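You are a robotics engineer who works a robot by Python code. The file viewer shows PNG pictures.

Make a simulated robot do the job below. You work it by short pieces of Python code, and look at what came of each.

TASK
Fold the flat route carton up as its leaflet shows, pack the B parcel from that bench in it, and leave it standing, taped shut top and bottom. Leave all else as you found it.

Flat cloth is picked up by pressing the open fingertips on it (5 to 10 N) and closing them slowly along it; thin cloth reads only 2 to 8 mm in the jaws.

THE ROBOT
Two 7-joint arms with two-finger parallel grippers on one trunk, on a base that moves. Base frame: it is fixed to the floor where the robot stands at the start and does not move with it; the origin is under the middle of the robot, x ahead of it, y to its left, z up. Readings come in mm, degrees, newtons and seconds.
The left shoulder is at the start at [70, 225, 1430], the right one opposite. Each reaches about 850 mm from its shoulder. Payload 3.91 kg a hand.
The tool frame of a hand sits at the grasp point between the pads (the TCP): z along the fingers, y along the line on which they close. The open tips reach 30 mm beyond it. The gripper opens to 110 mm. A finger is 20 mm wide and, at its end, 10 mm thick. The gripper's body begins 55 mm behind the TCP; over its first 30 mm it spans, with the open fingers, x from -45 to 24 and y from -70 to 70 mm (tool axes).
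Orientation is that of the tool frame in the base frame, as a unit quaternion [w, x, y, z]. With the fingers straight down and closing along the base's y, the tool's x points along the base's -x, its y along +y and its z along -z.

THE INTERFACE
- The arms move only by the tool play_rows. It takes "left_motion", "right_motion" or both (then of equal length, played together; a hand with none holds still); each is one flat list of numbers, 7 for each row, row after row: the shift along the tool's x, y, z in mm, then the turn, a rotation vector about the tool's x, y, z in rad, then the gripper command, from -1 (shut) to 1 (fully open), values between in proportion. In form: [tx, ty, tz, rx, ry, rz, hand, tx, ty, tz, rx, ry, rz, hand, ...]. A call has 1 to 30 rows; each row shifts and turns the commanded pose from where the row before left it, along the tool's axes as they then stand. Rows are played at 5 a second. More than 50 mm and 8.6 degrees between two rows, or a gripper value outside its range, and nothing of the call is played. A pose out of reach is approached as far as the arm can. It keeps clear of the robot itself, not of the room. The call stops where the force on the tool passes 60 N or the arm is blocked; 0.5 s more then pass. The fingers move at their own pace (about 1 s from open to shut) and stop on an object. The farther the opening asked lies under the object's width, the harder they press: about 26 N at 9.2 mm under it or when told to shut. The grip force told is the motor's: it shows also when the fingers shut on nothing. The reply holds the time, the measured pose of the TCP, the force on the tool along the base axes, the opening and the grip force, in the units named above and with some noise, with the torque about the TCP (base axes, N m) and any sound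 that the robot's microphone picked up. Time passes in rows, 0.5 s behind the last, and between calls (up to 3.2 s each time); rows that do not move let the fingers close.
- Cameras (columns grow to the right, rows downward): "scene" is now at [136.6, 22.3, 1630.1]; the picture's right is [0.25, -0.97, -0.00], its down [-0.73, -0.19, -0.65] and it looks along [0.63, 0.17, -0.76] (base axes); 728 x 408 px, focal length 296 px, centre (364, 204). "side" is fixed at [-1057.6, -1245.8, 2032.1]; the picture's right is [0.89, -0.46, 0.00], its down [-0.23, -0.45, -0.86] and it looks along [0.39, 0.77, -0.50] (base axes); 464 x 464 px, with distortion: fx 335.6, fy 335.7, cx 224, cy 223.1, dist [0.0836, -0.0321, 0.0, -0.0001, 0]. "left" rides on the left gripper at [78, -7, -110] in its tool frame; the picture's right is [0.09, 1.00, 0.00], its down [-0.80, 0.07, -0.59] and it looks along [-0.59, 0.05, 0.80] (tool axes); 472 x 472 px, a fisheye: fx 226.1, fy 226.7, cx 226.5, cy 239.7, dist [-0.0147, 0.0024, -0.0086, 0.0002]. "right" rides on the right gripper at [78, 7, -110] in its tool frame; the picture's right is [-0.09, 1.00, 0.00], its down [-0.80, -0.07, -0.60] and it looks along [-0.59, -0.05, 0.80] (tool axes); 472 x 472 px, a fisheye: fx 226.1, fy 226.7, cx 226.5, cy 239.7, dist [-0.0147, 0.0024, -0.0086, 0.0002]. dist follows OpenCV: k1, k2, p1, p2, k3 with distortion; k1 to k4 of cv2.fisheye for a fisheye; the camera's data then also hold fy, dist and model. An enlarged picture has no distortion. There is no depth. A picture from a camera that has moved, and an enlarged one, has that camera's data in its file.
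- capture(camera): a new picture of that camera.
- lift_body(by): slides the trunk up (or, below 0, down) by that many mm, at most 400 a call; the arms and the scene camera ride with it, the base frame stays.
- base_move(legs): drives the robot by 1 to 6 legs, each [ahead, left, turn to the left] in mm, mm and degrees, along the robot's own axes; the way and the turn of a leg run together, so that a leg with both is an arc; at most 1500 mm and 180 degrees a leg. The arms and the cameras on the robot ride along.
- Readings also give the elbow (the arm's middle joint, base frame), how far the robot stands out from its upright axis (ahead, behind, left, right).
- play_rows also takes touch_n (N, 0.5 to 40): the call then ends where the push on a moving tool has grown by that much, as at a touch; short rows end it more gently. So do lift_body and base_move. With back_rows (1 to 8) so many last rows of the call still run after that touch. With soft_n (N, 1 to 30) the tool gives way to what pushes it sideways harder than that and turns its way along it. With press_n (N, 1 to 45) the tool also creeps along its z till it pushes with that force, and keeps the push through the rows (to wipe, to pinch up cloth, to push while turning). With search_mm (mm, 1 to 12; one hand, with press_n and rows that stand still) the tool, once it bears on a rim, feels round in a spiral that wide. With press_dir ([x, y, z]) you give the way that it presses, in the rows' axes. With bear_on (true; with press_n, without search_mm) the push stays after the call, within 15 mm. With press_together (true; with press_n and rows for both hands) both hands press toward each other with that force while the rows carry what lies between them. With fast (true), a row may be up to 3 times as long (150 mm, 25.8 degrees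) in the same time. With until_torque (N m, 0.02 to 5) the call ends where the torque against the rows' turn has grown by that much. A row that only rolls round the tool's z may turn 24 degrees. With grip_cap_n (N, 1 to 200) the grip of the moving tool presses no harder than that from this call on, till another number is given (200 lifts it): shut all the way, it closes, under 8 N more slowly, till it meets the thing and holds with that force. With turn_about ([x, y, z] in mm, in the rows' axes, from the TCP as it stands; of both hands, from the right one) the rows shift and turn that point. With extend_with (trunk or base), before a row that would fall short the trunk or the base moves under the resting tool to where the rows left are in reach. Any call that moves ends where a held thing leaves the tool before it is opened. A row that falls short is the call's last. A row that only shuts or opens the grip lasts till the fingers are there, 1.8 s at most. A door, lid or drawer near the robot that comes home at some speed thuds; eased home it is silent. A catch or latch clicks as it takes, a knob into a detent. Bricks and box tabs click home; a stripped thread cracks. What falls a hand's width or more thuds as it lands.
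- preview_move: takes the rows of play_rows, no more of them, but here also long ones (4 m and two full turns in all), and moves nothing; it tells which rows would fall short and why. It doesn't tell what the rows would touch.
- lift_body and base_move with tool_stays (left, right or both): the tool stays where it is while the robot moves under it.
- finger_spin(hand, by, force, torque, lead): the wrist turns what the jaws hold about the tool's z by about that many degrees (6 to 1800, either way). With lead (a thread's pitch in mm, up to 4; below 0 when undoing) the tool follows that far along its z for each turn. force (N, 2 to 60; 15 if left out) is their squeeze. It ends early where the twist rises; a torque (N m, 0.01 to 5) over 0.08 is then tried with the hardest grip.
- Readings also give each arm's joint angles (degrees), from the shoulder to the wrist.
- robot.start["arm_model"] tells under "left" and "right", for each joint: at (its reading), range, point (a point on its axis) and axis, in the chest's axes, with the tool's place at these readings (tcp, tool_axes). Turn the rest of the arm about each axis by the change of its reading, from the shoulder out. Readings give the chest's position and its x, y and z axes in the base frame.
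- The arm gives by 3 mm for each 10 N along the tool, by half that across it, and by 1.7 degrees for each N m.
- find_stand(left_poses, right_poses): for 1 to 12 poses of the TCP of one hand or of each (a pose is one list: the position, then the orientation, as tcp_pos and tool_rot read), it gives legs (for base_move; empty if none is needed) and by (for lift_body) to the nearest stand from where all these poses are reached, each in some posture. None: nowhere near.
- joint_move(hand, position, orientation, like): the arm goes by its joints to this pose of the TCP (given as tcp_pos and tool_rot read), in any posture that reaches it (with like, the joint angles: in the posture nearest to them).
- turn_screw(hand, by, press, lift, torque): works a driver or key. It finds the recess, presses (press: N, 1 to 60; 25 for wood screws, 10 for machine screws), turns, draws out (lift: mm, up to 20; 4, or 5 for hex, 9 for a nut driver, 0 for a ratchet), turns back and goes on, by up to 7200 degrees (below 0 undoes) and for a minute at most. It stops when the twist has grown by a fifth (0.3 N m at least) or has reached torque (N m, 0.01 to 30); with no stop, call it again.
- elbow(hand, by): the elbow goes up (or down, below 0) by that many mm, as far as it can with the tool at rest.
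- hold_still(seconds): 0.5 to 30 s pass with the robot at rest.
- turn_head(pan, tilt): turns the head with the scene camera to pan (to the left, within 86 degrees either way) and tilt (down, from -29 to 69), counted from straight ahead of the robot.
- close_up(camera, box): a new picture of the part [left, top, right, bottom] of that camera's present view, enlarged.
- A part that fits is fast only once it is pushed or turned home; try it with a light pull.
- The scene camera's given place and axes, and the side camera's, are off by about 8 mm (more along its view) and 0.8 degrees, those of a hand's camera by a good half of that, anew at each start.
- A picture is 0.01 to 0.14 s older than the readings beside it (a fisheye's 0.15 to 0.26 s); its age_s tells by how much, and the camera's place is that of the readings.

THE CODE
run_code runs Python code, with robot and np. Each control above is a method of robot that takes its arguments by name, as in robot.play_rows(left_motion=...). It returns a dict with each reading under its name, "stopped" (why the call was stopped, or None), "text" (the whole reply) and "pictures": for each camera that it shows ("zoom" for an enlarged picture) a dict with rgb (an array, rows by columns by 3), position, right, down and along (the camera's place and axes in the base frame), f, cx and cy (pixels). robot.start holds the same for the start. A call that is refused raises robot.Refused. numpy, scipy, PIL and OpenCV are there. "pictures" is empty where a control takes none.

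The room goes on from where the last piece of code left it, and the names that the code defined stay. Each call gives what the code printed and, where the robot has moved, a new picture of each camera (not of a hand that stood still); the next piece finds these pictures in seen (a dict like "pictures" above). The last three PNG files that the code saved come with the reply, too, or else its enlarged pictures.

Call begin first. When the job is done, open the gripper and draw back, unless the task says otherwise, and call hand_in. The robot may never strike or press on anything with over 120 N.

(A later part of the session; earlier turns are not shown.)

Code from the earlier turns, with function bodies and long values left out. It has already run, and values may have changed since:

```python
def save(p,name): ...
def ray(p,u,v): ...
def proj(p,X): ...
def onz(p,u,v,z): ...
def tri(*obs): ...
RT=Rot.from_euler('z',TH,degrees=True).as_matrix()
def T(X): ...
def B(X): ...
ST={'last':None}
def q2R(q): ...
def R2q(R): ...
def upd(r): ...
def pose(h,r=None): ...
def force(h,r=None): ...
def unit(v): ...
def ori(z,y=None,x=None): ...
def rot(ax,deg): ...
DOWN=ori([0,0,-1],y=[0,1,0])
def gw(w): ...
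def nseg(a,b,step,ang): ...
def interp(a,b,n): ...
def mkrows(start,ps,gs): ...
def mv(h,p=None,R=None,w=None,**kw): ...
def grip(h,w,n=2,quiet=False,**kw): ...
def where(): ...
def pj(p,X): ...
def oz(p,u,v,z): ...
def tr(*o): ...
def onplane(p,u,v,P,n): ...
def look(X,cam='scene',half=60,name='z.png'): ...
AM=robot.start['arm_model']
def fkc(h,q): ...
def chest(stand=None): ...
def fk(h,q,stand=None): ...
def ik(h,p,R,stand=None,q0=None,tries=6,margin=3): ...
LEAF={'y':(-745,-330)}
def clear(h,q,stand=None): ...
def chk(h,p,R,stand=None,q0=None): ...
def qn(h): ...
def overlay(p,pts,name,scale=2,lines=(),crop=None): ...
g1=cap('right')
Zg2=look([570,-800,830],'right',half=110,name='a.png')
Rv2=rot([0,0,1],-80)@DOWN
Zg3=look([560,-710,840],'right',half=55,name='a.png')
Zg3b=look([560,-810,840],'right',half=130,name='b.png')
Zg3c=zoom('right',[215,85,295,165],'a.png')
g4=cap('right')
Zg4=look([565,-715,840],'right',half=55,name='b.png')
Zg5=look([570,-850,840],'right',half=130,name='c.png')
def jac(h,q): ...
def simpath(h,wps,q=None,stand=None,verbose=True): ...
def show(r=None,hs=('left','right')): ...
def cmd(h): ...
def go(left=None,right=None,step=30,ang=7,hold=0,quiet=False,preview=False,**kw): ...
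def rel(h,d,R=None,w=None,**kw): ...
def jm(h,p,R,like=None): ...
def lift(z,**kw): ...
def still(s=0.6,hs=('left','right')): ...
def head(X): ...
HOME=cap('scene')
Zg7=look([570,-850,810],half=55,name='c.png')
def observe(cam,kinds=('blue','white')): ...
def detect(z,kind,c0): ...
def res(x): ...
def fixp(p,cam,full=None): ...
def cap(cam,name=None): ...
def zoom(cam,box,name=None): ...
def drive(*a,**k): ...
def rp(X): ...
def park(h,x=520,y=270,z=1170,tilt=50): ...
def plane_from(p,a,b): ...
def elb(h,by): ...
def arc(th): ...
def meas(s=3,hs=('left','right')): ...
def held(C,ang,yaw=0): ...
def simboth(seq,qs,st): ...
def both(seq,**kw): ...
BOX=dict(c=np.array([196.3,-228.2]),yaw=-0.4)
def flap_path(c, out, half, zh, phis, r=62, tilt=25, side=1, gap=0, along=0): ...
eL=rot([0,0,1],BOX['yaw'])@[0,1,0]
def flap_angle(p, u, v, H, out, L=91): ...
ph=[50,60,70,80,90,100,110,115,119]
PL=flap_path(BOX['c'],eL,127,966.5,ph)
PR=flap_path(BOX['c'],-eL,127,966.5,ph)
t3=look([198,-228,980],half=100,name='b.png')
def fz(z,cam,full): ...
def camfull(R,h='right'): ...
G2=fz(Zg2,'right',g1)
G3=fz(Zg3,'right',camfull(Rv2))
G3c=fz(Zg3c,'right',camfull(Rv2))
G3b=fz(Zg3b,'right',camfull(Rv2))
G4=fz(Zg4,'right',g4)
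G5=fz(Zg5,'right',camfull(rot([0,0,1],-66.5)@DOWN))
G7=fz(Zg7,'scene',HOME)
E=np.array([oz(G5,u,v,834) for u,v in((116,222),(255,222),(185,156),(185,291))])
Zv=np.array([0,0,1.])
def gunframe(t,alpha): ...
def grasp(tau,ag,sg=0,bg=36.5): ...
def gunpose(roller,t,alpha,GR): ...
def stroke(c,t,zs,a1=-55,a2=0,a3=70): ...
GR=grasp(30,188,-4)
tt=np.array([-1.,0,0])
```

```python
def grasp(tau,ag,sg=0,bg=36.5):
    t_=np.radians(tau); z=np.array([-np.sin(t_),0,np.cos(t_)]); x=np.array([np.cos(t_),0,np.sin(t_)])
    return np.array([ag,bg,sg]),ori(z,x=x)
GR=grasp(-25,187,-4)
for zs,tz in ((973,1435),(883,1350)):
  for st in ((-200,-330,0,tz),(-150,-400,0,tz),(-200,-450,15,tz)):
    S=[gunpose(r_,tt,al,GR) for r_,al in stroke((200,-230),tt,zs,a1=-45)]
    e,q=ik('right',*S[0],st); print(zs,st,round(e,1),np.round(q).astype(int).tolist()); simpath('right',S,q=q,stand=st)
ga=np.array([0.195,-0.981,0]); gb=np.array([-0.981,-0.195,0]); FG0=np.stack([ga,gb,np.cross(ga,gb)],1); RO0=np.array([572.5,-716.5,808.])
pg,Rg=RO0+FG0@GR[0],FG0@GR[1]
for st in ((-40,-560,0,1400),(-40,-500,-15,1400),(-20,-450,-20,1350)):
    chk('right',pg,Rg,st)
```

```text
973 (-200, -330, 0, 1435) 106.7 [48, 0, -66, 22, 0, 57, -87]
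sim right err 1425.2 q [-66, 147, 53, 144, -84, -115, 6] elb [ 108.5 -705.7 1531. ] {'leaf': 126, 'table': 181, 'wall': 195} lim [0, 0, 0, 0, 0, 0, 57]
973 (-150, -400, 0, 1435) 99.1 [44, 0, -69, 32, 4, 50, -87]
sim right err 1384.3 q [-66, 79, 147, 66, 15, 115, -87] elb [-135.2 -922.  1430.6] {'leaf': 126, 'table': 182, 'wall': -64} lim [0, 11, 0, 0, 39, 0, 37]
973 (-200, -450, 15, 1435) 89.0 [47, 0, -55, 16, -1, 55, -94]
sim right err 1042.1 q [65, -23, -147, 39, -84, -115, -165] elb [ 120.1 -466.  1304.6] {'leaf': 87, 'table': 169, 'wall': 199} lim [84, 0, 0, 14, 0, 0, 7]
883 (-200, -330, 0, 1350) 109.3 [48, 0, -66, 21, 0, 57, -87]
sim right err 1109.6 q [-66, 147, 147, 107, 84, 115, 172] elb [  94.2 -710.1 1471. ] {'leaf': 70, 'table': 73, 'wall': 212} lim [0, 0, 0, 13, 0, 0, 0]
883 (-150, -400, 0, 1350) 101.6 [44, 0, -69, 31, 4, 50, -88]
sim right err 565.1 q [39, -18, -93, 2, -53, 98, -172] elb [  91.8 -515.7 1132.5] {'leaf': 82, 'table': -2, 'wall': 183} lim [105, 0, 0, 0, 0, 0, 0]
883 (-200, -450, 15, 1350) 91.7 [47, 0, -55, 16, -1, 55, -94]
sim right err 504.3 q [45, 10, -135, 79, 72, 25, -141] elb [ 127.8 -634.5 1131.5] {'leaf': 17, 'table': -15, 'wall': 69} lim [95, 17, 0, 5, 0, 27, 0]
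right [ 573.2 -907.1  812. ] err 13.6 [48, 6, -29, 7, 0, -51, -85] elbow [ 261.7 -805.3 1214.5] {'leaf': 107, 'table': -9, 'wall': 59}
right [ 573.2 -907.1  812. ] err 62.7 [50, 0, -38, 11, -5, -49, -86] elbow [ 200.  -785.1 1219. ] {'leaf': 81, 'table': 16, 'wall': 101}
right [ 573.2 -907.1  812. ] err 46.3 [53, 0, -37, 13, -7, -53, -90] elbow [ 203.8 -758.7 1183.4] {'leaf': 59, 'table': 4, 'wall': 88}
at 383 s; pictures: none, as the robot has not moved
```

```python
lib7=r'''
import math
_M={h:dict(a=[unit(x) for x in AM[h]['axis']],p=[np.array(x,float) for x in AM[h]['point']],at=np.array(AM[h]['at']),tcp=np.array(AM[h]['tcp'],float),ta=np.array(AM[h]['tool_axes']).T,rg=np.array(AM[h]['range'])) for h in AM}
for h in _M:
    _M[h]['K']=[np.array([[0,-a[2],a[1]],[a[2],0,-a[0]],[-a[1],a[0],0]]) for a in _M[h]['a']]; _M[h]['K2']=[K@K for K in _M[h]['K']]
    U,_,Vt=np.linalg.svd(_M[h]['ta']); _M[h]['ta']=U@Vt
I3=np.eye(3)
def ffk(h,q):
    m=_M[h]; R=I3; t=np.zeros(3); ax=np.empty((7,3)); pt=np.empty((7,3))
    for i in range(7):
        p=m['p'][i]; pt[i]=R@p+t; ax[i]=R@m['a'][i]; th=math.radians(q[i]-m['at'][i])
        R=R@(I3+math.sin(th)*m['K'][i]+(1-math.cos(th))*m['K2'][i]); t=pt[i]-R@p
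    P=R@m['tcp']+t; d=P-pt
    J=np.empty((6,7)); J[0]=(ax[:,1]*d[:,2]-ax[:,2]*d[:,1])/1000; J[1]=(ax[:,2]*d[:,0]-ax[:,0]*d[:,2])/1000; J[2]=(ax[:,0]*d[:,1]-ax[:,1]*d[:,0])/1000; J[3:]=ax.T*0.3
    return P,R@m['ta'],pt,J
def rlog(R):
    v=np.array([R[2,1]-R[1,2],R[0,2]-R[2,0],R[1,0]-R[0,1]])/2; s=np.linalg.norm(v); return v*(math.atan2(s,(R[0,0]+R[1,1]+R[2,2]-1)/2)/s) if s>1e-9 else v
def solve(h,pc,Rr,q,n=40,null=0.0):
    rg=_M[h]['rg'].copy(); rg[1,0]=-5; q=np.clip(np.array(q,float),rg[:,0],rg[:,1]); mid=rg.mean(1); hw=(rg[:,1]-rg[:,0])/2
    for it in range(n):
        P,R,pt,J=ffk(h,q); e=np.r_[(pc-P)/1000,rlog(Rr@R.T)*0.3]; en=np.linalg.norm(e)
        last=it>n-6
        if en<2e-4 and (null==0 or last): break
        Jp=J.T@np.linalg.inv(J@J.T+2e-4*np.eye(6)); dq=np.degrees(Jp@(e*min(1,0.15/max(en,1e-9))))
        if null and not last:
            x=(q-mid)/hw; g=-null*x**5*30; g[1]*=0.5; dq+=np.clip((np.eye(7)-Jp@J)@g,-6,6)
        act=(q+dq<rg[:,0])|(q+dq>rg[:,1])
        if act.any():
            J2=J*(~act); dq=np.degrees(J2.T@np.linalg.solve(J2@J2.T+2e-4*np.eye(6),e*min(1,0.15/max(en,1e-9))))
        q=np.clip(q+dq,rg[:,0],rg[:,1])
    return en*1000,q
SEEDS=[[10,20,-30,90,0,-40,0],[45,40,-70,90,-50,-10,40],[20,30,-50,80,0,50,-90],[20,30,-50,80,0,50,90],[40,20,-70,60,-30,20,-60]]
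def margin(h,q):
    rg=_M[h]['rg'].copy(); rg[1,0]=-12; m=np.minimum(q-rg[:,0],rg[:,1]-q); m[3]=min(q[3]-15,144-q[3]); return m.min()
def fik(h,p,R,stand=None,q0=None,seeds=SEEDS):
    c,Rc=chest(stand); pc=Rc.T@(np.array(p,float)-c); Rr=Rc.T@R; best=None
    for s in ([q0] if q0 is not None else seeds):
        e,q=solve(h,pc,Rr,s,null=1.0); sc=margin(h,q)-(e>1.5)*(100+e)
        if best is None or sc>best[0]: best=(sc,q)
    return best
def spheres(h,q,stand=None):
    c,Rc=chest(stand); P,R,pt,_=ffk(h,q); p=c+Rc@P; R=Rc@R; pts=c+pt@Rc.T
    S=[(*(pts[1]+(pts[3]-pts[1])*t),58) for t in np.linspace(0.3,1,4)]+[(*(pts[3]+(pts[4]-pts[3])*t),48) for t in np.linspace(0.2,1,5)]+[(*pts[5],50),(*pts[6],45),(*(p+R@[0,0,-100]),42),(*(p+R@[0,48,-72]),30),(*(p+R@[0,-48,-72]),30),(*(p+R@[82,0,-115]),25),(*(p+R@[0,0,-25]),20)]
    return np.array(S)
def gunsph(roller,Fg): return np.array([(*(roller+Fg@[a,b,0]),r) for a,b,r in ((5,8,32),(103,62,60),(180,37,22),(230,37,22),(280,37,22))])
def dss(A,Bs): return (np.linalg.norm(A[:,None,:3]-Bs[None,:,:3],axis=2)-A[:,None,3]-Bs[None,:,3]).min()
def dbox(S,c,Rb,lo,hi):
    X=(S[:,:3]-c)@Rb; return (np.linalg.norm(X-np.clip(X,lo,hi),axis=1)-S[:,3]).min()
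def dchest(S,stand=None):
    c,Rc=chest(stand); return dbox(S,c,Rc,[-60,-155,-265],[175,155,100])
def droom(S):
    y=np.clip(S[:,1],*LEAF['y']); u=unit([150,0,267]); A=np.stack([np.full(len(S),42.),y,np.full(len(S),780.)],1); t=np.clip((S[:,:3]-A)@u,0,306)
    dl=(np.linalg.norm(S[:,:3]-A-t[:,None]*u,axis=1)-S[:,3]).min()
    return dict(leaf=int(dl),table=int(dbox(S,np.zeros(3),I3,[0,-1140,720],[700,-12,780])),wall=int(min((690-S[:,0]-S[:,3]).min(),(S[:,1]+1130-S[:,3]).min())))
'''
exec(lib7); open('lib7.py','w').write(lib7)
import time
def holdA(c,t,zs,tilt=20,off=10):
    s_=np.cross(t,Zv); z=unit(-Zv*np.cos(np.radians(tilt))-t*np.sin(np.radians(tilt)))
    return [(np.array([c[0],c[1],zs])+t*off-30*z,ori(z,y=sg*s_)) for sg in (1,-1)]
def holdB(c,t,zs,tilt=40):
    s_=np.cross(t,Zv); z=unit(-Zv*np.cos(np.radians(tilt))-s_*np.sin(np.radians(tilt)))
    return (np.array([c[0],c[1],zs+6])+s_*72-30*z,ori(z,y=-t))
def evalst(c,dl,zs,st,GR,a1=-35,verbose=False):
    t=np.array([-np.cos(np.radians(dl)),np.sin(np.radians(dl)),0]); K=stroke(c,t,zs,a1=a1,a3=65); out=[]; q=None
    mA=[fik('left',*x,st) for x in holdA(c,t,zs)]; mA=max(mA,key=lambda x:x[0]); mB=fik('left',*holdB(c,t,zs),st)
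    for i,(r_,al) in enumerate(K):
        if i in (2,3,6): continue
        m,q=fik('right',*gunpose(r_,t,al,GR),st,q0=q if (q is not None and m>-50) else None)
        Sg=gunsph(r_,gunframe(t,al)); Sr=spheres('right',q,st); Sl=spheres('left',(mA if i<=4 else mB)[1],st)
        out.append((int(m),int(min(dchest(Sg,st),dchest(Sr[5:],st))),int(min(dss(Sg,Sl),dss(Sr,Sl))),min(droom(Sr).values())))
        if verbose: print(i,np.round(q).astype(int).tolist(),out[-1])
    return int(mA[0]),int(mB[0]),np.array(out)
t0=time.time()
c=(170,-260)
for dl in (0,25,45):
  for st in ((-200,-260,0,1300),(-280,-260,0,1350),(-280,-360,0,1350),(-380,-260,0,1400)):
    a,b,o=evalst(c,dl,973,st,GR); print(dl,st,'A',a,'B',b,'m',o[:,0].tolist(),'chest',o[:,1].min(),'arms',o[:,2].min(),'room',o[:,3].min())
print(time.time()-t0)
```

```text
0 (-200, -260, 0, 1300) A 15 B 20 m [13, 30, 46, 15, -262, 17, 4] chest -60 arms 25 room 72
0 (-280, -260, 0, 1350) A 16 B 31 m [-170, -198, 44, 36, -224, 34, 7] chest -22 arms 54 room 111
0 (-280, -360, 0, 1350) A 18 B 29 m [-212, -207, 31, 41, -220, 34, 9] chest -22 arms 54 room 80
0 (-380, -260, 0, 1400) A 16 B 31 m [-266, -248, -118, 47, -158, 30, 14] chest -11 arms 23 room 161
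25 (-200, -260, 0, 1300) A 17 B 24 m [49, 52, 29, 8, -284, 21, 15] chest -53 arms 25 room 18
25 (-280, -260, 0, 1350) A 18 B 24 m [1, 22, 49, 26, -212, 35, 18] chest -22 arms 25 room 76
25 (-280, -360, 0, 1350) A 19 B 20 m [0, 19, 44, 29, -183, 26, 15] chest -25 arms 25 room 55
25 (-380, -260, 0, 1400) A 22 B 16 m [-200, -188, 37, 43, -196, 32, 18] chest 11 arms 25 room 91
45 (-200, -260, 0, 1300) A 16 B 20 m [53, 47, 17, 0, -236, 32, 22] chest -48 arms 25 room 24
45 (-280, -260, 0, 1350) A 22 B 21 m [45, 47, 38, 15, -233, 26, 16] chest -12 arms 25 room 39
45 (-280, -360, 0, 1350) A 22 B 17 m [38, 38, 37, 13, -228, 11, 8] chest -8 arms 25 room 22
45 (-380, -260, 0, 1400) A 26 B -133 m [-158, -109, 40, 31, -160, 18, 8] chest 14 arms 25 room 41
2.8640549182891846
at 383 s; pictures: none, as the robot has not moved
```

```python
def ev(c,dl,zs,st,GR,K,hold):
    t=np.array([-np.cos(np.radians(dl)),np.sin(np.radians(dl)),0]); cc=np.array([c[0],c[1],zs])
    mL=max([fik('left',*x,st,seeds=SEEDS[:2]) for x in holdA(c,t,zs)],key=lambda x:x[0]) if hold=='A' else fik('left',*holdB(c,t,zs),st,seeds=SEEDS[:3])
    Sl=spheres('left',mL[1],st); out=[]; q=None
    for (u,dz,al) in K:
        r_=cc+t*u+Zv*dz; m,q=fik('right',*gunpose(r_,t,al,GR),st,q0=q)
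        if m<-50: return -100,None
        Sg=gunsph(r_,gunframe(t,al)); Sr=spheres('right',q,st)
        out.append((m,min(dchest(Sg,st),dchest(Sr[5:],st),dchest(Sl[5:],st)),min(dss(Sg,Sl),dss(Sr,Sl)),min(droom(Sr).values())))
    o=np.array(out).min(0); return min(mL[0]*1.5,o[0],o[1]/2,o[2]*1.2,o[3]/2),(int(mL[0]),o.astype(int).tolist())
K1=[(-160,-55,-35),(-140,0,-35),(-70,12,5)]; K2=[(-30,12,15),(90,12,30),(140,0,65),(140,-65,65),(150,-65,30)]
t0=time.time(); c=(170,-280)
for dl in (0,20,40):
  for nm,K,hold,xs,zs_ in (('1',K1,'A',(-140,-220,-300),(1280,1360,1435)),('2',K2,'B',(-340,-420,-500),(1280,1360,1435))):
    Rs=[]
    for x in xs:
      for y in (-150,-280,-400):
        if np.hypot(x-45,y+65)<290: continue
        for z in zs_:
            s_,d=ev(c,dl,973,(x,y,0,z),GR,K,hold); Rs.append((round(s_),(x,y,z),d))
    print(dl,nm,sorted(Rs,key=lambda r:-r[0])[:3])
print(time.time()-t0)
```

```text
0 1 [(15, (-220, -280, 1280), (16, [14, 67, 19, 60])), (0, (-140, -400, 1360), (5, [13, 0, 19, 41])), (-100, (-140, -400, 1435), None)]
0 2 [(0, (-420, -150, 1360), (26, [0, 14, 55, 155])), (0, (-420, -280, 1280), (27, [0, 14, 55, 135])), (0, (-420, -280, 1360), (29, [0, 14, 55, 147]))]
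20 1 [(12, (-300, -280, 1280), (18, [11, 144, 19, 46])), (6, (-220, -280, 1280), (17, [32, 81, 19, 11])), (4, (-220, -400, 1360), (15, [21, 84, 19, 9]))]
20 2 [(1, (-420, -400, 1280), (9, [0, 42, 51, 131])), (0, (-420, -400, 1360), (8, [0, 42, 46, 144])), (-100, (-340, -150, 1280), None)]
40 1 [(20, (-220, -280, 1435), (25, [33, 99, 19, 40])), (20, (-300, -150, 1280), (14, [37, 154, 19, 40])), (18, (-300, -280, 1360), (22, [31, 152, 19, 35]))]
40 2 [(-100, (-340, -150, 1280), None), (-100, (-340, -150, 1360), None), (-100, (-340, -150, 1435), None)]
10.329010725021362
at 383 s; pictures: none, as the robot has not moved
```

```python
c=(170,-280)
for tau in (-25,0,25):
  G_=grasp(tau,187,-4)
  for dl in (0,20,40):
    s_out=[]
    for nm,K,hold,xs,zs_ in (('1',K1,'A',(-140,-220,-300),(1280,1360,1435)),('2',K2,'B',(-420,-500,-580),(1200,1300,1400))):
      Rs=[]
      for x in xs:
        for y in (-100,-250,-400):
          if np.hypot(x-45,y+65)<290: continue
          for z in zs_:
            s_,d=ev(c,dl,973,(x,y,0,z),G_,K,hold); Rs.append((round(s_),(x,y,z),d))
      s_out.append(sorted(Rs,key=lambda r:-r[0])[0])
    print(tau,dl,s_out)
t=np.array([-1.,0,0]); q=None
for (u,dz,al) in K2:
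    m,q=fik('right',*gunpose(np.array([170,-280,973])+t*u+Zv*dz,t,al,GR),(-420,-280,0,1300),q0=q); print(round(m),q)
```

```text
-25 0 [(16, (-220, -250, 1280), (12, [15, 65, 19, 70])), (11, (-500, -250, 1200), (24, [11, 94, 55, 152]))]
-25 20 [(12, (-220, -250, 1280), (18, [31, 79, 19, 23])), (2, (-420, -400, 1300), (9, [1, 42, 50, 135]))]
-25 40 [(22, (-220, -250, 1435), (23, [31, 99, 19, 44])), (-100, (-420, -100, 1200), None)]
0 0 [(0, (-140, -400, 1360), (5, [17, 0, 29, 103])), (10, (-500, -100, 1200), (7, [9, 97, 55, 171]))]
0 20 [(20, (-220, -400, 1360), (15, [31, 84, 29, 40])), (1, (-420, -400, 1200), (6, [0, 3, 35, 160]))]
0 40 [(5, (-300, -250, 1435), (25, [10, 144, 29, 10])), (-100, (-420, -100, 1200), None)]
25 0 [(0, (-140, -400, 1360), (5, [5, 0, 29, 128])), (2, (-500, -100, 1200), (7, [1, 97, 55, 237]))]
25 20 [(20, (-220, -250, 1280), (18, [19, 79, 29, 125])), (-100, (-420, -100, 1200), None)]
25 40 [(32, (-300, -400, 1360), (23, [31, 156, 29, 85])), (-100, (-420, -100, 1200), None)]
35 [ 60.8  22.7 -78.9  53.2  33.2  73.2 -97.5]
46 [  64.7   46.9  -98.1   96.8   33.8   58.5 -125.7]
0 [  90.5   40.4 -147.   111.4   49.5   51.6 -172. ]
0 [  79.7   34.4 -147.    99.9   55.8   53.5 -172. ]
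35 [  59.3   47.3 -106.9   98.9   36.2   59.7 -137.1]
at 383 s; pictures: none, as the robot has not moved
```

```python
def grasp(tau,ag,sg=0,bg=36.5,flip=-1):
    t_=np.radians(tau); z=np.array([-np.sin(t_),0,np.cos(t_)]); x=flip*np.array([np.cos(t_),0,np.sin(t_)])
    return np.array([ag,bg,sg]),ori(z,x=x)
t0=time.time()
for tau in (-25,0,25):
  G_=grasp(tau,187,-4)
  for dl in (0,20,40,60):
    s_out=[]
    for nm,K,hold,xs,zs_ in (('1',K1,'A',(-140,-220,-300),(1280,1360,1435)),('2',K2,'B',(-340,-420,-500),(1200,1300,1400))):
      Rs=[]
      for x in xs:
        for y in (-100,-250,-400):
          if np.hypot(x-45,y+65)<290: continue
          for z in zs_:
            s_,d=ev(c,dl,973,(x,y,0,z),G_,K,hold); Rs.append((round(s_),(x,y,z),d))
      s_out.append(sorted(Rs,key=lambda r:-r[0])[0])
    print(tau,dl,s_out)
print(time.time()-t0)
```

```text
-25 0 [(15, (-220, -250, 1280), (12, [14, 65, 19, 71])), (13, (-500, -250, 1200), (24, [13, 94, 55, 149]))]
-25 20 [(12, (-220, -250, 1280), (18, [31, 79, 19, 25])), (19, (-420, -250, 1300), (19, [25, 37, 55, 151]))]
-25 40 [(14, (-300, -250, 1360), (21, [32, 149, 19, 27])), (5, (-340, -250, 1400), (6, [34, 10, 53, 163]))]
-25 60 [(10, (-220, -250, 1360), (22, [20, 37, 19, 20])), (-100, (-340, -400, 1200), None)]
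0 0 [(0, (-140, -400, 1360), (5, [16, 0, 29, 88])), (24, (-500, -250, 1300), (16, [23, 94, 55, 171]))]
0 20 [(22, (-220, -400, 1360), (15, [29, 84, 29, 44])), (5, (-420, -250, 1400), (7, [26, 10, 55, 187]))]
0 40 [(8, (-300, -100, 1280), (7, [23, 158, 30, 17])), (-6, (-340, -250, 1400), (6, [18, -11, 53, 193]))]
0 60 [(-3, (-220, -250, 1360), (22, [5, 52, 29, -6])), (-100, (-340, -100, 1200), None)]
25 0 [(0, (-140, -400, 1360), (5, [5, 0, 29, 127])), (17, (-500, -400, 1300), (13, [17, 37, 55, 225]))]
25 20 [(20, (-220, -250, 1280), (18, [20, 79, 29, 128])), (-6, (-340, -100, 1400), (11, [3, -11, 55, 234]))]
25 40 [(32, (-300, -400, 1360), (23, [32, 145, 29, 86])), (-24, (-340, -250, 1400), (6, [12, -48, 53, 219]))]
25 60 [(10, (-220, -400, 1360), (20, [10, 34, 59, 19])), (-100, (-340, -100, 1200), None)]
30.981531858444214
at 383 s; pictures: none, as the robot has not moved
```

```python
a,b=oz(t3,172,24,1062),oz(t3,554,17,1062); a2,b2=oz(t3,152,296,1062),oz(t3,589,288,1062); print(a,b,a2,b2)
cc=(a+b+a2+b2)/4; fm=(a+b)/2; yw=np.degrees(np.arctan2(*(a-b)[[1,0]]))-90; print(cc,yw)
Rk=rot([0,0,1],yw)@ori([0,-np.sin(np.radians(25)),-np.cos(np.radians(25))],y=[1,0,0])
pk=np.array([fm[0],fm[1]+10,1050.])
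CT=np.array([170,-225,1062.])
def turned(f): 
    Rr=rot([0,0,1],(70-yw)*f); return cc+(CT-cc)*f+Rr@(pk-cc),Rr@Rk
simpath('left',[(pk+[0,30,60],Rk),(pk,Rk)]+[turned(f) for f in np.linspace(0,1,8)])
mv('right',[200,-520,1100],None,quiet=True)
go(left=[(cmd('left')[0]+[0,0,30],Rk,30),(pk+[0,25,60],Rk,30)],hold=2)
lp=cap('left'); overlay(lp,[a,b,fm],'a.png')
```

```text
[ 289.8 -107.  1062. ] [ 287.9 -349.9 1062. ] [ 104.7 -106.5 1062. ] [ 102.  -349.7 1062. ]
[ 196.1 -228.3 1062. ] -0.4683690730289669
sim left err 0.0 q [45, 40, -67, 111, -68, -49, 118] elb [  -6.   186.7 1271. ] {'leaf': 423, 'table': 221, 'wall': 325} lim [101, 42, 71, 33, 9, 66, 54]
left p [ 289.  -194.5 1109.5] z [-0.0, -0.42, -0.91] y [1.0, -0.01, -0.0] F [0.3 0.8 0.6] M [-0.03, -0.02, 0.01] w 30.0 gf 0.0 q [73, 26, -78, 78, -72, 1, 47]
at 387 s; pictures: scene, right, left, side, a.png
```

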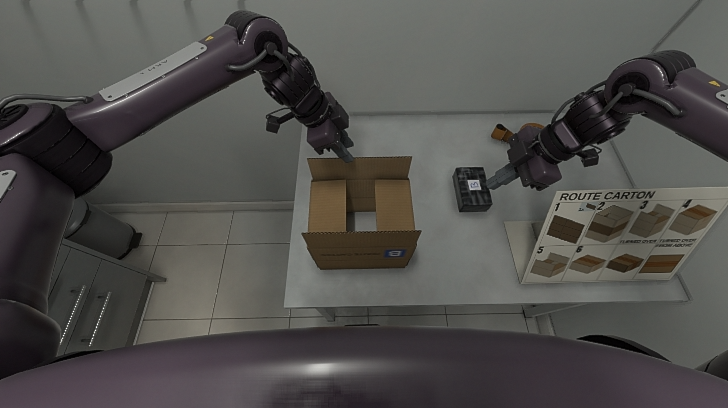

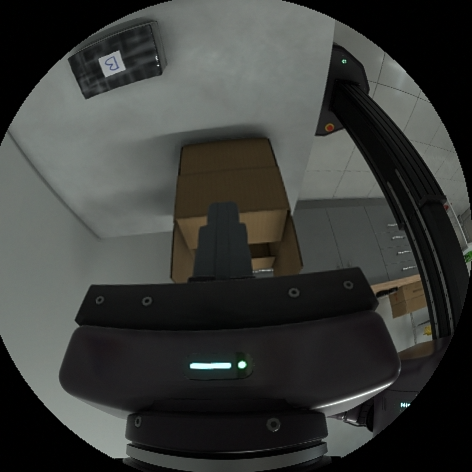

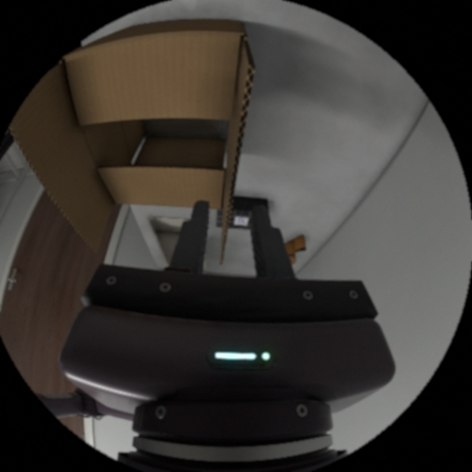

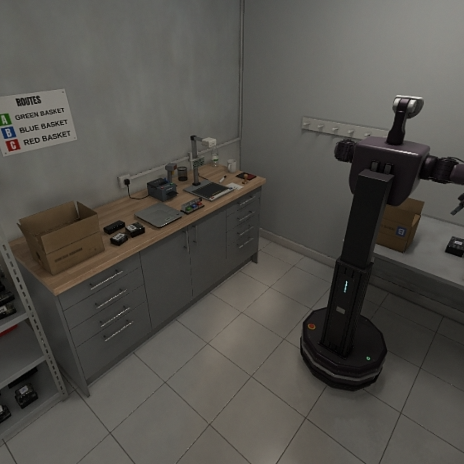

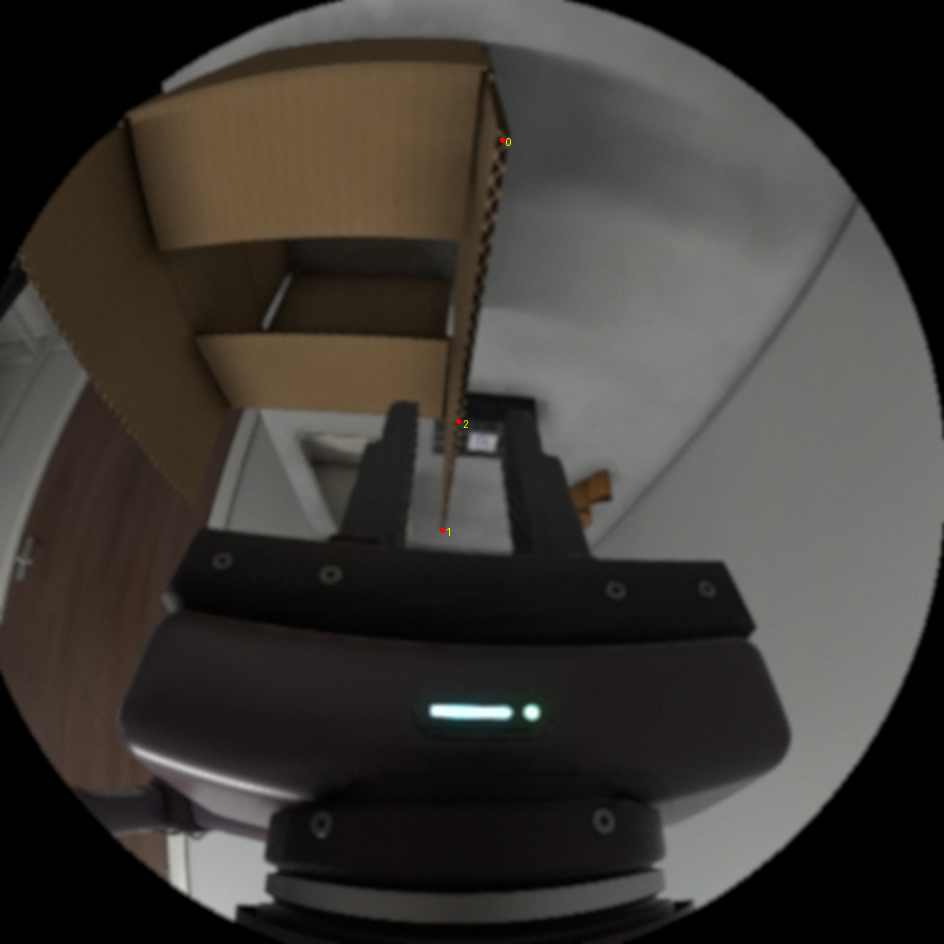

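```python
mv('left',pk,Rk,step=15,hold=1,quiet=True)
grip('left',0,n=3)
r=go(left=[(turned(f)[0]+[0,0,2],turned(f)[1]) for f in np.linspace(0,1,15)],step=10,ang=3,hold=2)
if not r['bad']:
    rel('left',[0,0,-2],quiet=True); grip('left',30,n=2,quiet=True)
    p,R=cmd('left'); go(left=[(p-R[:,2]*55,None),(p-R[:,2]*55+[30,110,0],None)],step=15)
t4=look([170,-225,980],half=135,name='a.png')
```

```text
left p [ 288.9 -218.  1050.3] z [-0.0, -0.42, -0.91] y [1.0, -0.01, -0.0] F [ 0.1  0.7 -0.6] M [-0.12, -0.03, 0.03] w 2.7 gf 26.1 q [69, 22, -83, 71, -64, -1, 44]
left p [ 191.5 -135.  1051.8] z [0.4, -0.14, -0.91] y [0.35, 0.94, 0.01] F [-0.  -0.1  0.3] M [0.06, 0.08, -0.04] w 2.7 gf 25.8 q [51, 42, -75, 114, -66, -47, 122]
left p [ 199.5  -14.9 1100.6] z [0.4, -0.14, -0.91] y [0.35, 0.94, 0.0] F [-0.2 -0.1  0.1] M [0.0, -0.04, 0.02] w 29.9 gf 0.1 q [59, 66, -74, 122, -62, -30, 114]
at 402 s; pictures: scene, left, side, a.png
```

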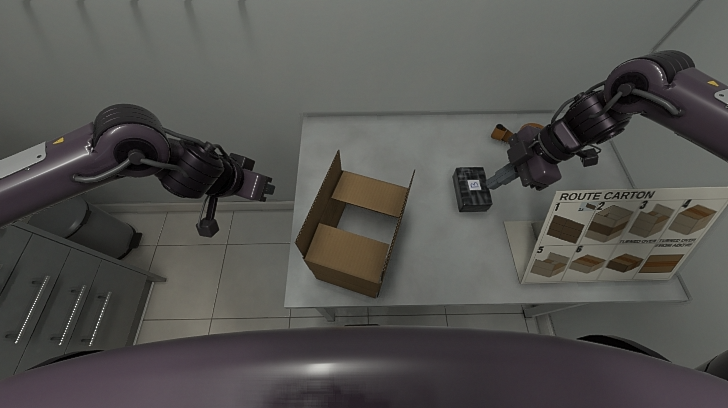

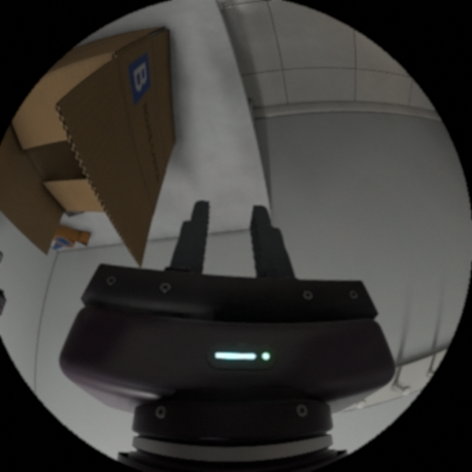

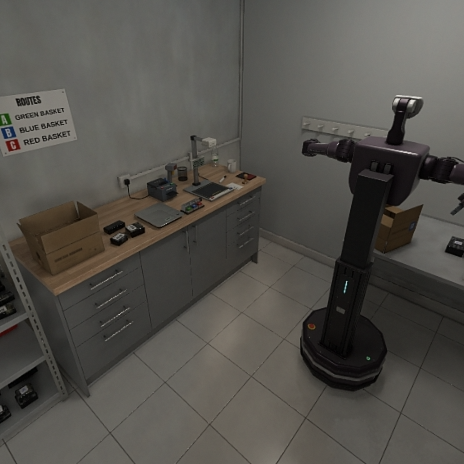

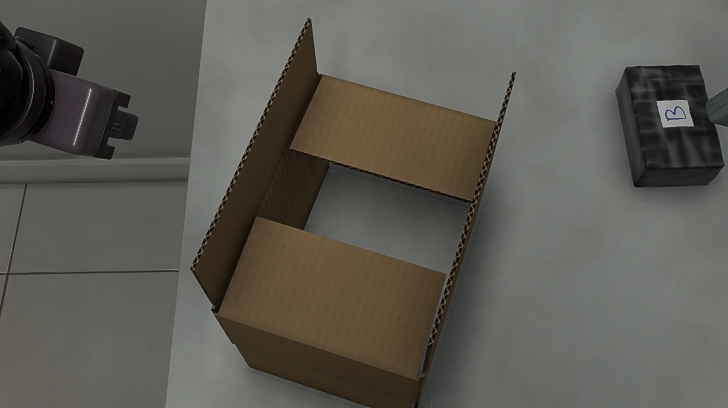

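```python
def boxfrom(p,L,Rr,z):
    a,b=[oz(p,u,v,z) for u,v in L]; c_,d=[oz(p,u,v,z) for u,v in Rr]   # far,near of left ; far,near of right
    t=unit((b-a)+(d-c_)); s_=np.cross(t,Zv); c=(a+b+c_+d)/4
    print('c',c,'t ang',np.degrees(np.arctan2(t[1],t[0])),'len',np.linalg.norm(b-a),np.linalg.norm(d-c_),'width',(a-c_)@s_,(b-d)@s_,'shear',((a+b-c_-d)/2)@t)
    return c,t,s_
c,t,s_=boxfrom(t4,((308,19),(193,268)),((514,72),(428,344)),1062)
drive(-262,-130,-15)
ph=[0]+list(range(0,91,10)); gp=[20]+[0]*10
PL=flap_path(c,s_,92.5,970.5,ph,gap=gp,r=58,tilt=28); PR=flap_path(c,-s_,92.5,970.5,ph,gap=gp,r=58,tilt=28)
simpath('left',[(PL[0][0]+s_*30+[0,0,50],PL[0][1])]+PL); simpath('right',[(PR[0][0]-s_*30+[0,0,50],PR[0][1])]+PR); show()
```

```text
c [ 168.1 -222.8 1062. ] t ang 159.6337147692527 len 241.77692534000363 244.00993696364478 width 183.91808778544447 181.28948321984683 shear 2.2136111873554327
at (array([-263.7, -132.4]), -14.899999999999999, 1435.5) None
sim left err 0.2 q [59, 40, -84, 90, -57, -1, 37] elb [ 105.2  185.7 1312.6] {'leaf': 456, 'table': 174, 'wall': 380} lim [102, 63, 63, 22, 15, 88, 64]
sim right err 0.2 q [57, 36, -85, 95, -52, -11, 51] elb [ -92.2 -579.  1301. ] {'leaf': 129, 'table': 174, 'wall': 377} lim [103, 59, 62, 32, 15, 101, 117]
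left p [ 224.2  -53.8 1100.8] z [0.35, -0.24, -0.91] y [0.58, 0.82, 0.0] F [-0.3  0.1 -0.4] M [0.0, 0.0, 0.0] w 29.9 gf 0.1 q [59, 66, -74, 122, -62, -30, 114]
right p [  94.4 -540.6 1100.9] z [0.1, 0.41, -0.91] y [-0.96, 0.27, 0.01] F [-0.4  0.4 -0.1] M [-0.01, -0.01, 0.02] w 0.0 gf 20.1 q [68, 71, -79, 97, -70, 15, 26]
at 404 s; pictures: scene, right, left, side
```

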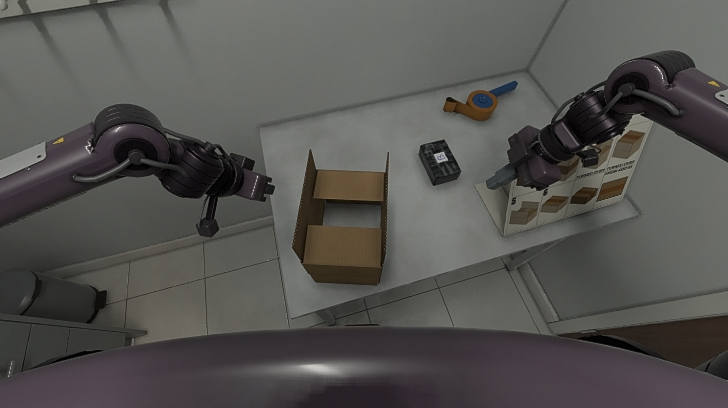

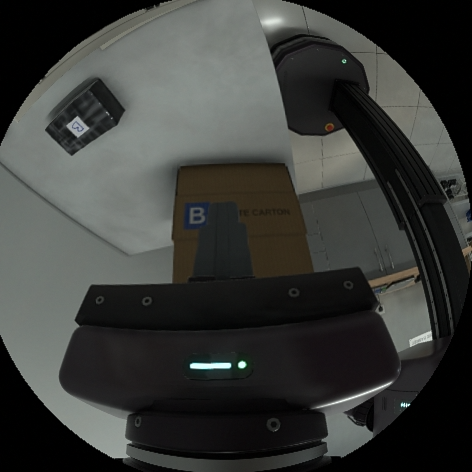

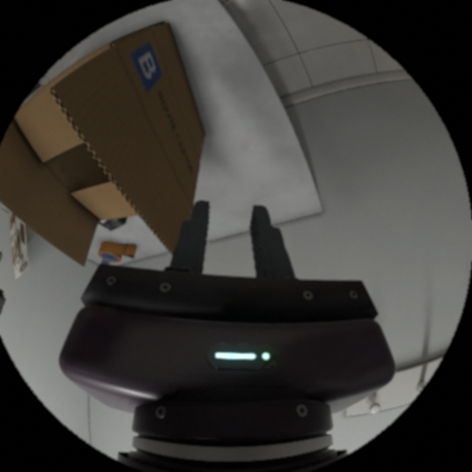

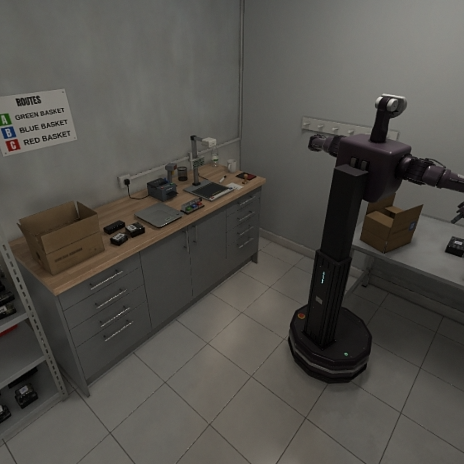

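```python
go(left=[(PL[0][0]+s_*30+[0,0,50],PL[0][1],0),PL[0]],right=[(PR[0][0]-s_*30+[0,0,50],PR[0][1],0),PR[0]],step=20,hold=1,quiet=True)
go(left=PL[1:7],right=PR[1:7],step=7,quiet=True); meas(1.0)
t5=look([170,-225,980],half=115,name='a.png')
if max(np.linalg.norm(force(h)) for h in ('left','right'))<11:
    go(left=PL[7:],right=PR[7:],step=6,quiet=True); meas(1.5)
t5=look([170,-225,980],half=115,name='b.png')
```

```text
left [ 193.2 -161.3 1036.7] F [2.92, 5.5, 2.1] M [0.092, -0.038, -0.01]
   right [ 144.8 -286.2 1036.3] F [-3.05, -6.1, 2.2] M [-0.057, 0.045, 0.0]
   left [ 187.  -178.3 1004.9] F [1.31, 2.38, 4.6] M [0.061, -0.036, 0.01]
   right [ 150.7 -269.7 1004. ] F [-1.27, -2.83, 6.6] M [-0.061, 0.036, -0.02]
at 416 s; pictures: scene, right, left, side, a.png, b.png
```

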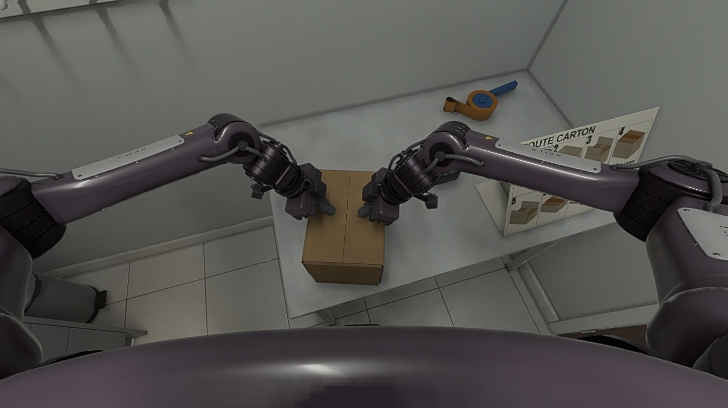

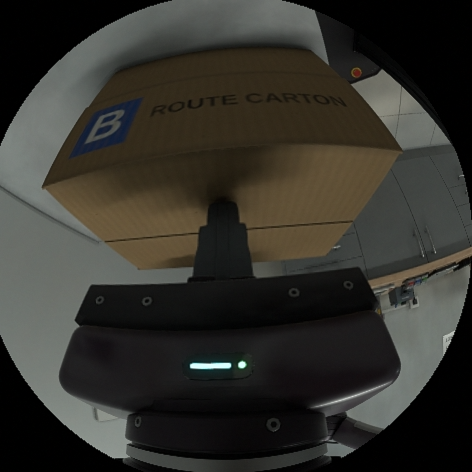

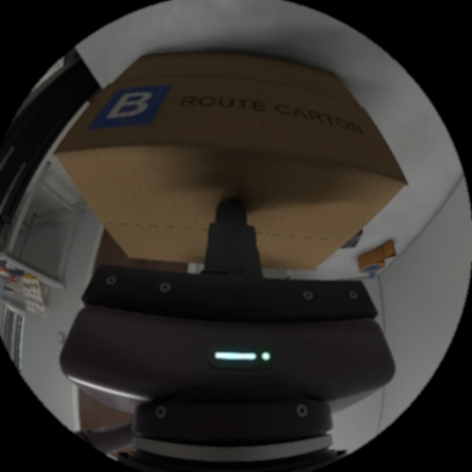

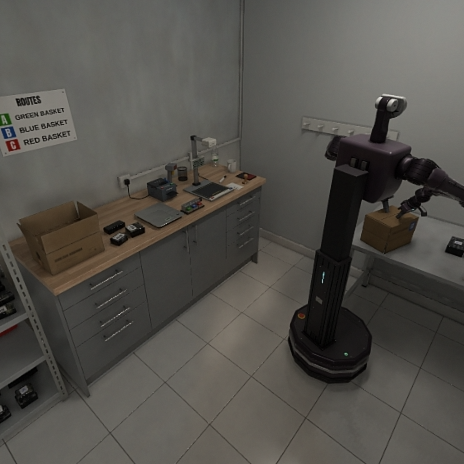

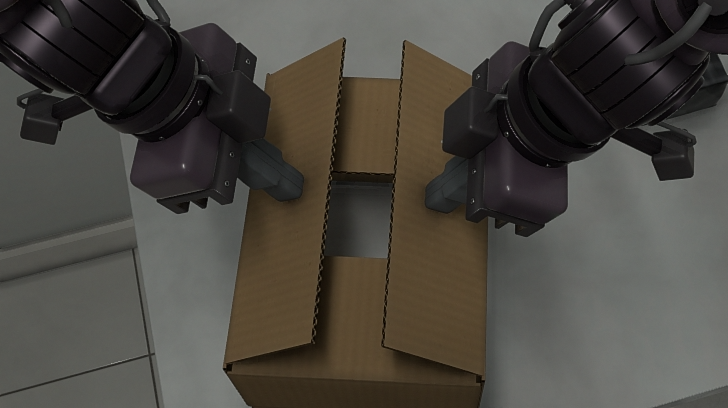

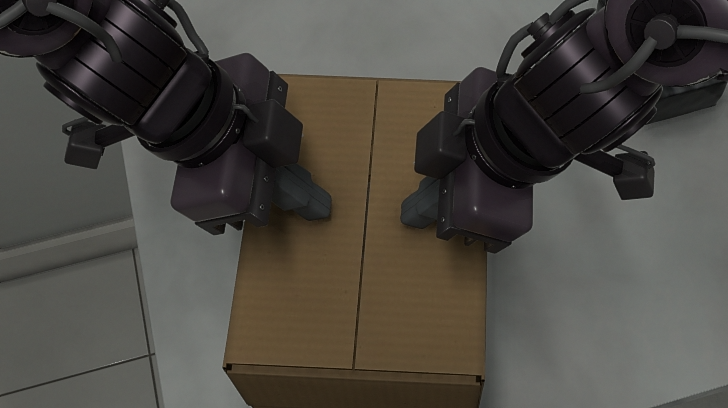

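```python
for k in range(4):
    go(left=(cmd('left')[0]-[0,0,2.5],None),right=(cmd('right')[0]-[0,0,2.5],None),step=2,quiet=True); meas(1.0)
    if max(force(h)[2] for h in ('left','right'))>10: break
t5=look([170,-225,980],half=115,name='b.png')
```

```text
left [ 187.  -177.4 1004.1] F [1.27, 4.13, 10.1] M [0.071, 0.014, 0.02]
   right [ 150.6 -269.7 1003.6] F [-1.8, -4.88, 11.8] M [-0.086, 0.079, 0.0]
at 418 s; pictures: scene, side, b.png
```

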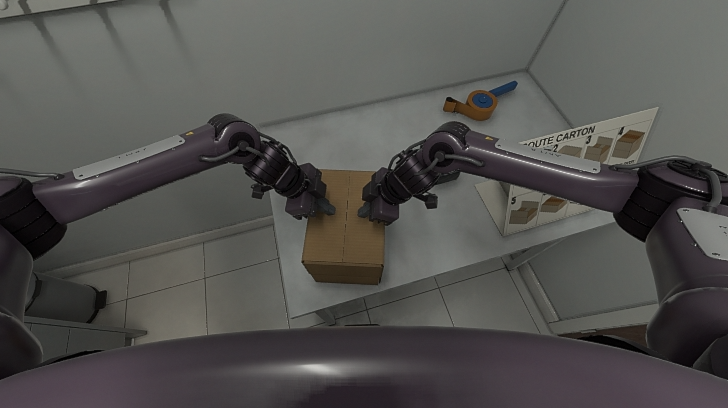

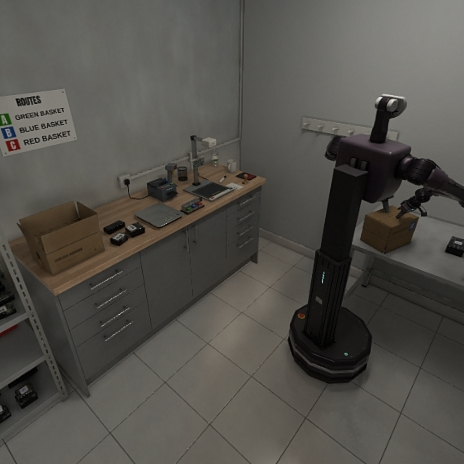

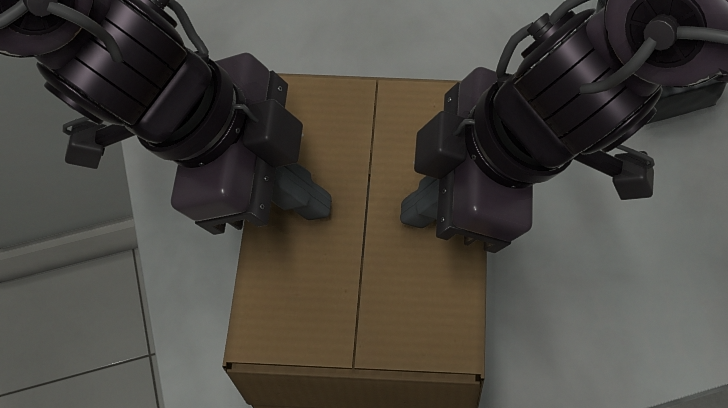

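```python
ZS=972.5
sa,sb=oz(t5,377,81,ZS),oz(t5,353,368,ZS); print('seam',sa,sb,np.linalg.norm(sb-sa),(sa+sb)/2,np.degrees(np.arctan2(*(sb-sa)[[1,0]])))
go(left=PL[10:4:-1],right=PR[10:4:-1],step=8,quiet=True)
go(left=(PL[5][0]+s_*80+[0,0,70],None),right=(PR[5][0]-s_*80+[0,0,70],None),step=20,quiet=True)
t6=look([170,-225,980],half=115,name='b.png')
GR=grasp(-25,187,-4)
pg,Rg=RO0+FG0@GR[0],FG0@GR[1]; print(pg,np.round(Rg,2).tolist())
for st in ((-40,-560,0,1300),(-40,-620,0,1340),(-20,-600,0,1370),(-10,-620,10,1380)):
    m,q=fik('right',pg,Rg,st); S=spheres('right',q,st); print(st,round(m),q,droom(S[:-1]))
    c_,Rc_=chest(st); Ls=np.array([[190,y,1047,0] for y in np.linspace(-1090,-669,10)]); print('  chest-leaf',dchest(Ls,st))
```

```text
seam [ 282.  -264.3  972.5] [  52.7 -182.5  972.5] 243.40420604604927 [ 167.4 -223.4  972.5] 160.36991202338496
[ 573.2 -907.1  812. ] [[-0.18, 0.98, 0.08], [0.89, 0.2, -0.41], [-0.42, 0.0, -0.91]]
(-40, -560, 0, 1300) 28 [ 35.5  16.1 -23.7  47.8  -5.2 -77.5  95.3] {'leaf': -24, 'table': 67, 'wall': 45}
  chest-leaf 55.0
(-40, -620, 0, 1340) 20 [ 38.7   8.2 -29.6  36.3   2.5 -72.3  95.2] {'leaf': 22, 'table': 67, 'wall': 45}
  chest-leaf 61.71709649683789
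(-20, -600, 0, 1370) 21 [ 35.6   9.6 -28.8  35.6   3.2 -68.3  94.5] {'leaf': 43, 'table': 67, 'wall': 45}
  chest-leaf 67.7421582177598
(-10, -620, 10, 1380) 29 [ 21.3  17.4 -18.9  52.6   7.5 -73.1  93.1] {'leaf': 23, 'table': 67, 'wall': 45}
  chest-leaf 68.20856239190825
at 423 s; pictures: scene, right, left, side, b.png
```

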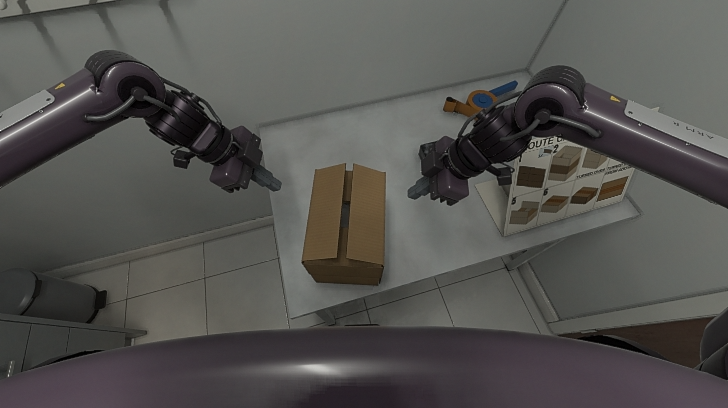

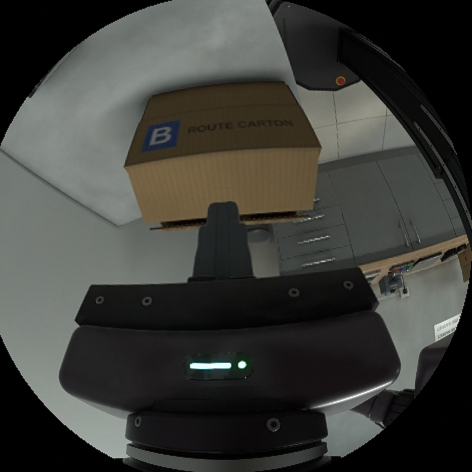

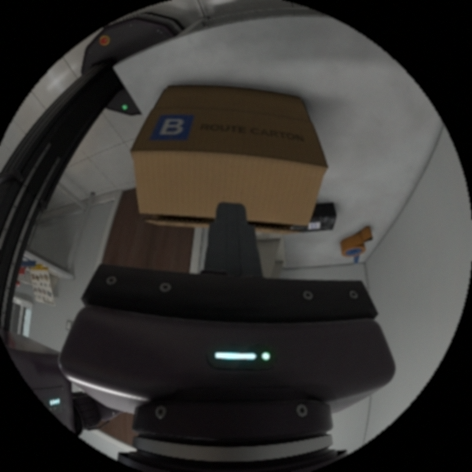

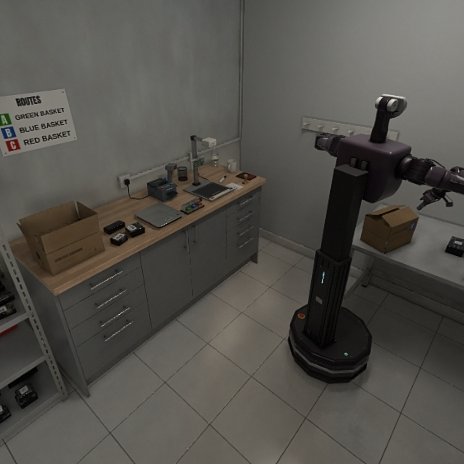

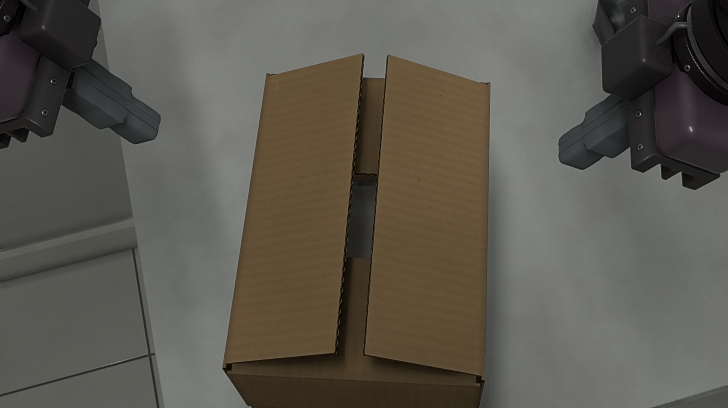

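```python
drive(-290,-200,0)
park('left',x=500,y=280,z=1200,tilt=55)
stG=(-15,-600,0,1385)
off=np.array([where()[0][0]-stG[0],where()[0][1]-stG[1],0])
pre=pg+[-15,20,0]+[0,0,200]
m,q=fik('right',pre+off,Rg,q0=[35,12,-28,50,3,-70,94]); print(m,q)
jm('right',pre+off,Rg,like=q)
print(ST['last']['stands out'], droom(spheres('right',qn('right'),(-15,-600,0,1435))), droom(spheres('right',qn('right'),(-290,-380,0,1435))),droom(spheres('left',qn('left'),(-15,-600,0,1385))))
print(spheres('left',qn('left'),(-15,-600,0,1385)))
```

```text
at (array([-287.7, -202.1]), -0.3999999999999986, 1436.0) None
left p [ 214.5   75.  1205.7] z [0.82, -0.0, -0.57] y [0.0, 1.0, -0.0] F [ 0.  -0.2  0.2] M [-0.02, -0.01, -0.02] w 0.0 gf 20.1 q [-10, 46, 8, 132, -44, -53, 78]
20.210228200704904 [ 27.1  16.6 -28.4  72.7  17.2 -94.8  80.4]
right p [ 286.7 -489.6 1011.6] z [0.08, -0.42, -0.91] y [0.98, 0.19, -0.0] F [ 1.  -0.3 -0.3] M [0.02, 0.0, 0.02] w 0.0 gf 20.4 q [26, 18, -27, 75, 12, -96, 84]
[632.0, 265.0, 520.0, 380.0] {'leaf': 79, 'table': 238, 'wall': 63} {'leaf': 19, 'table': 238, 'wall': 338} {'leaf': 354, 'table': 337, 'wall': 211}
[[  45.6 -311.3 1322.5   58. ]
 [  41.5 -261.3 1273.6   58. ]
 [  37.3 -211.2 1224.6   58. ]
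 [  33.1 -161.1 1175.6   58. ]
 [  82.1 -181.8 1196.6   48. ]
 [ 131.  -202.5 1217.7   48. ]
 [ 179.9 -223.2 1238.7   48. ]
 [ 228.9 -243.9 1259.8   48. ]
 [ 277.8 -264.5 1280.8   48. ]
 [ 323.1 -322.6 1266.2   50. ]
 [ 368.3 -322.5 1234.9   45. ]
 [ 397.1 -322.5 1215.    42. ]
 [ 420.1 -274.4 1199.1   30. ]
 [ 420.2 -370.4 1199.2   30. ]
 [ 338.1 -322.6 1156.1   25. ]
 [ 458.8 -322.4 1172.4   20. ]]
at 432 s; pictures: scene, right, left, side
```

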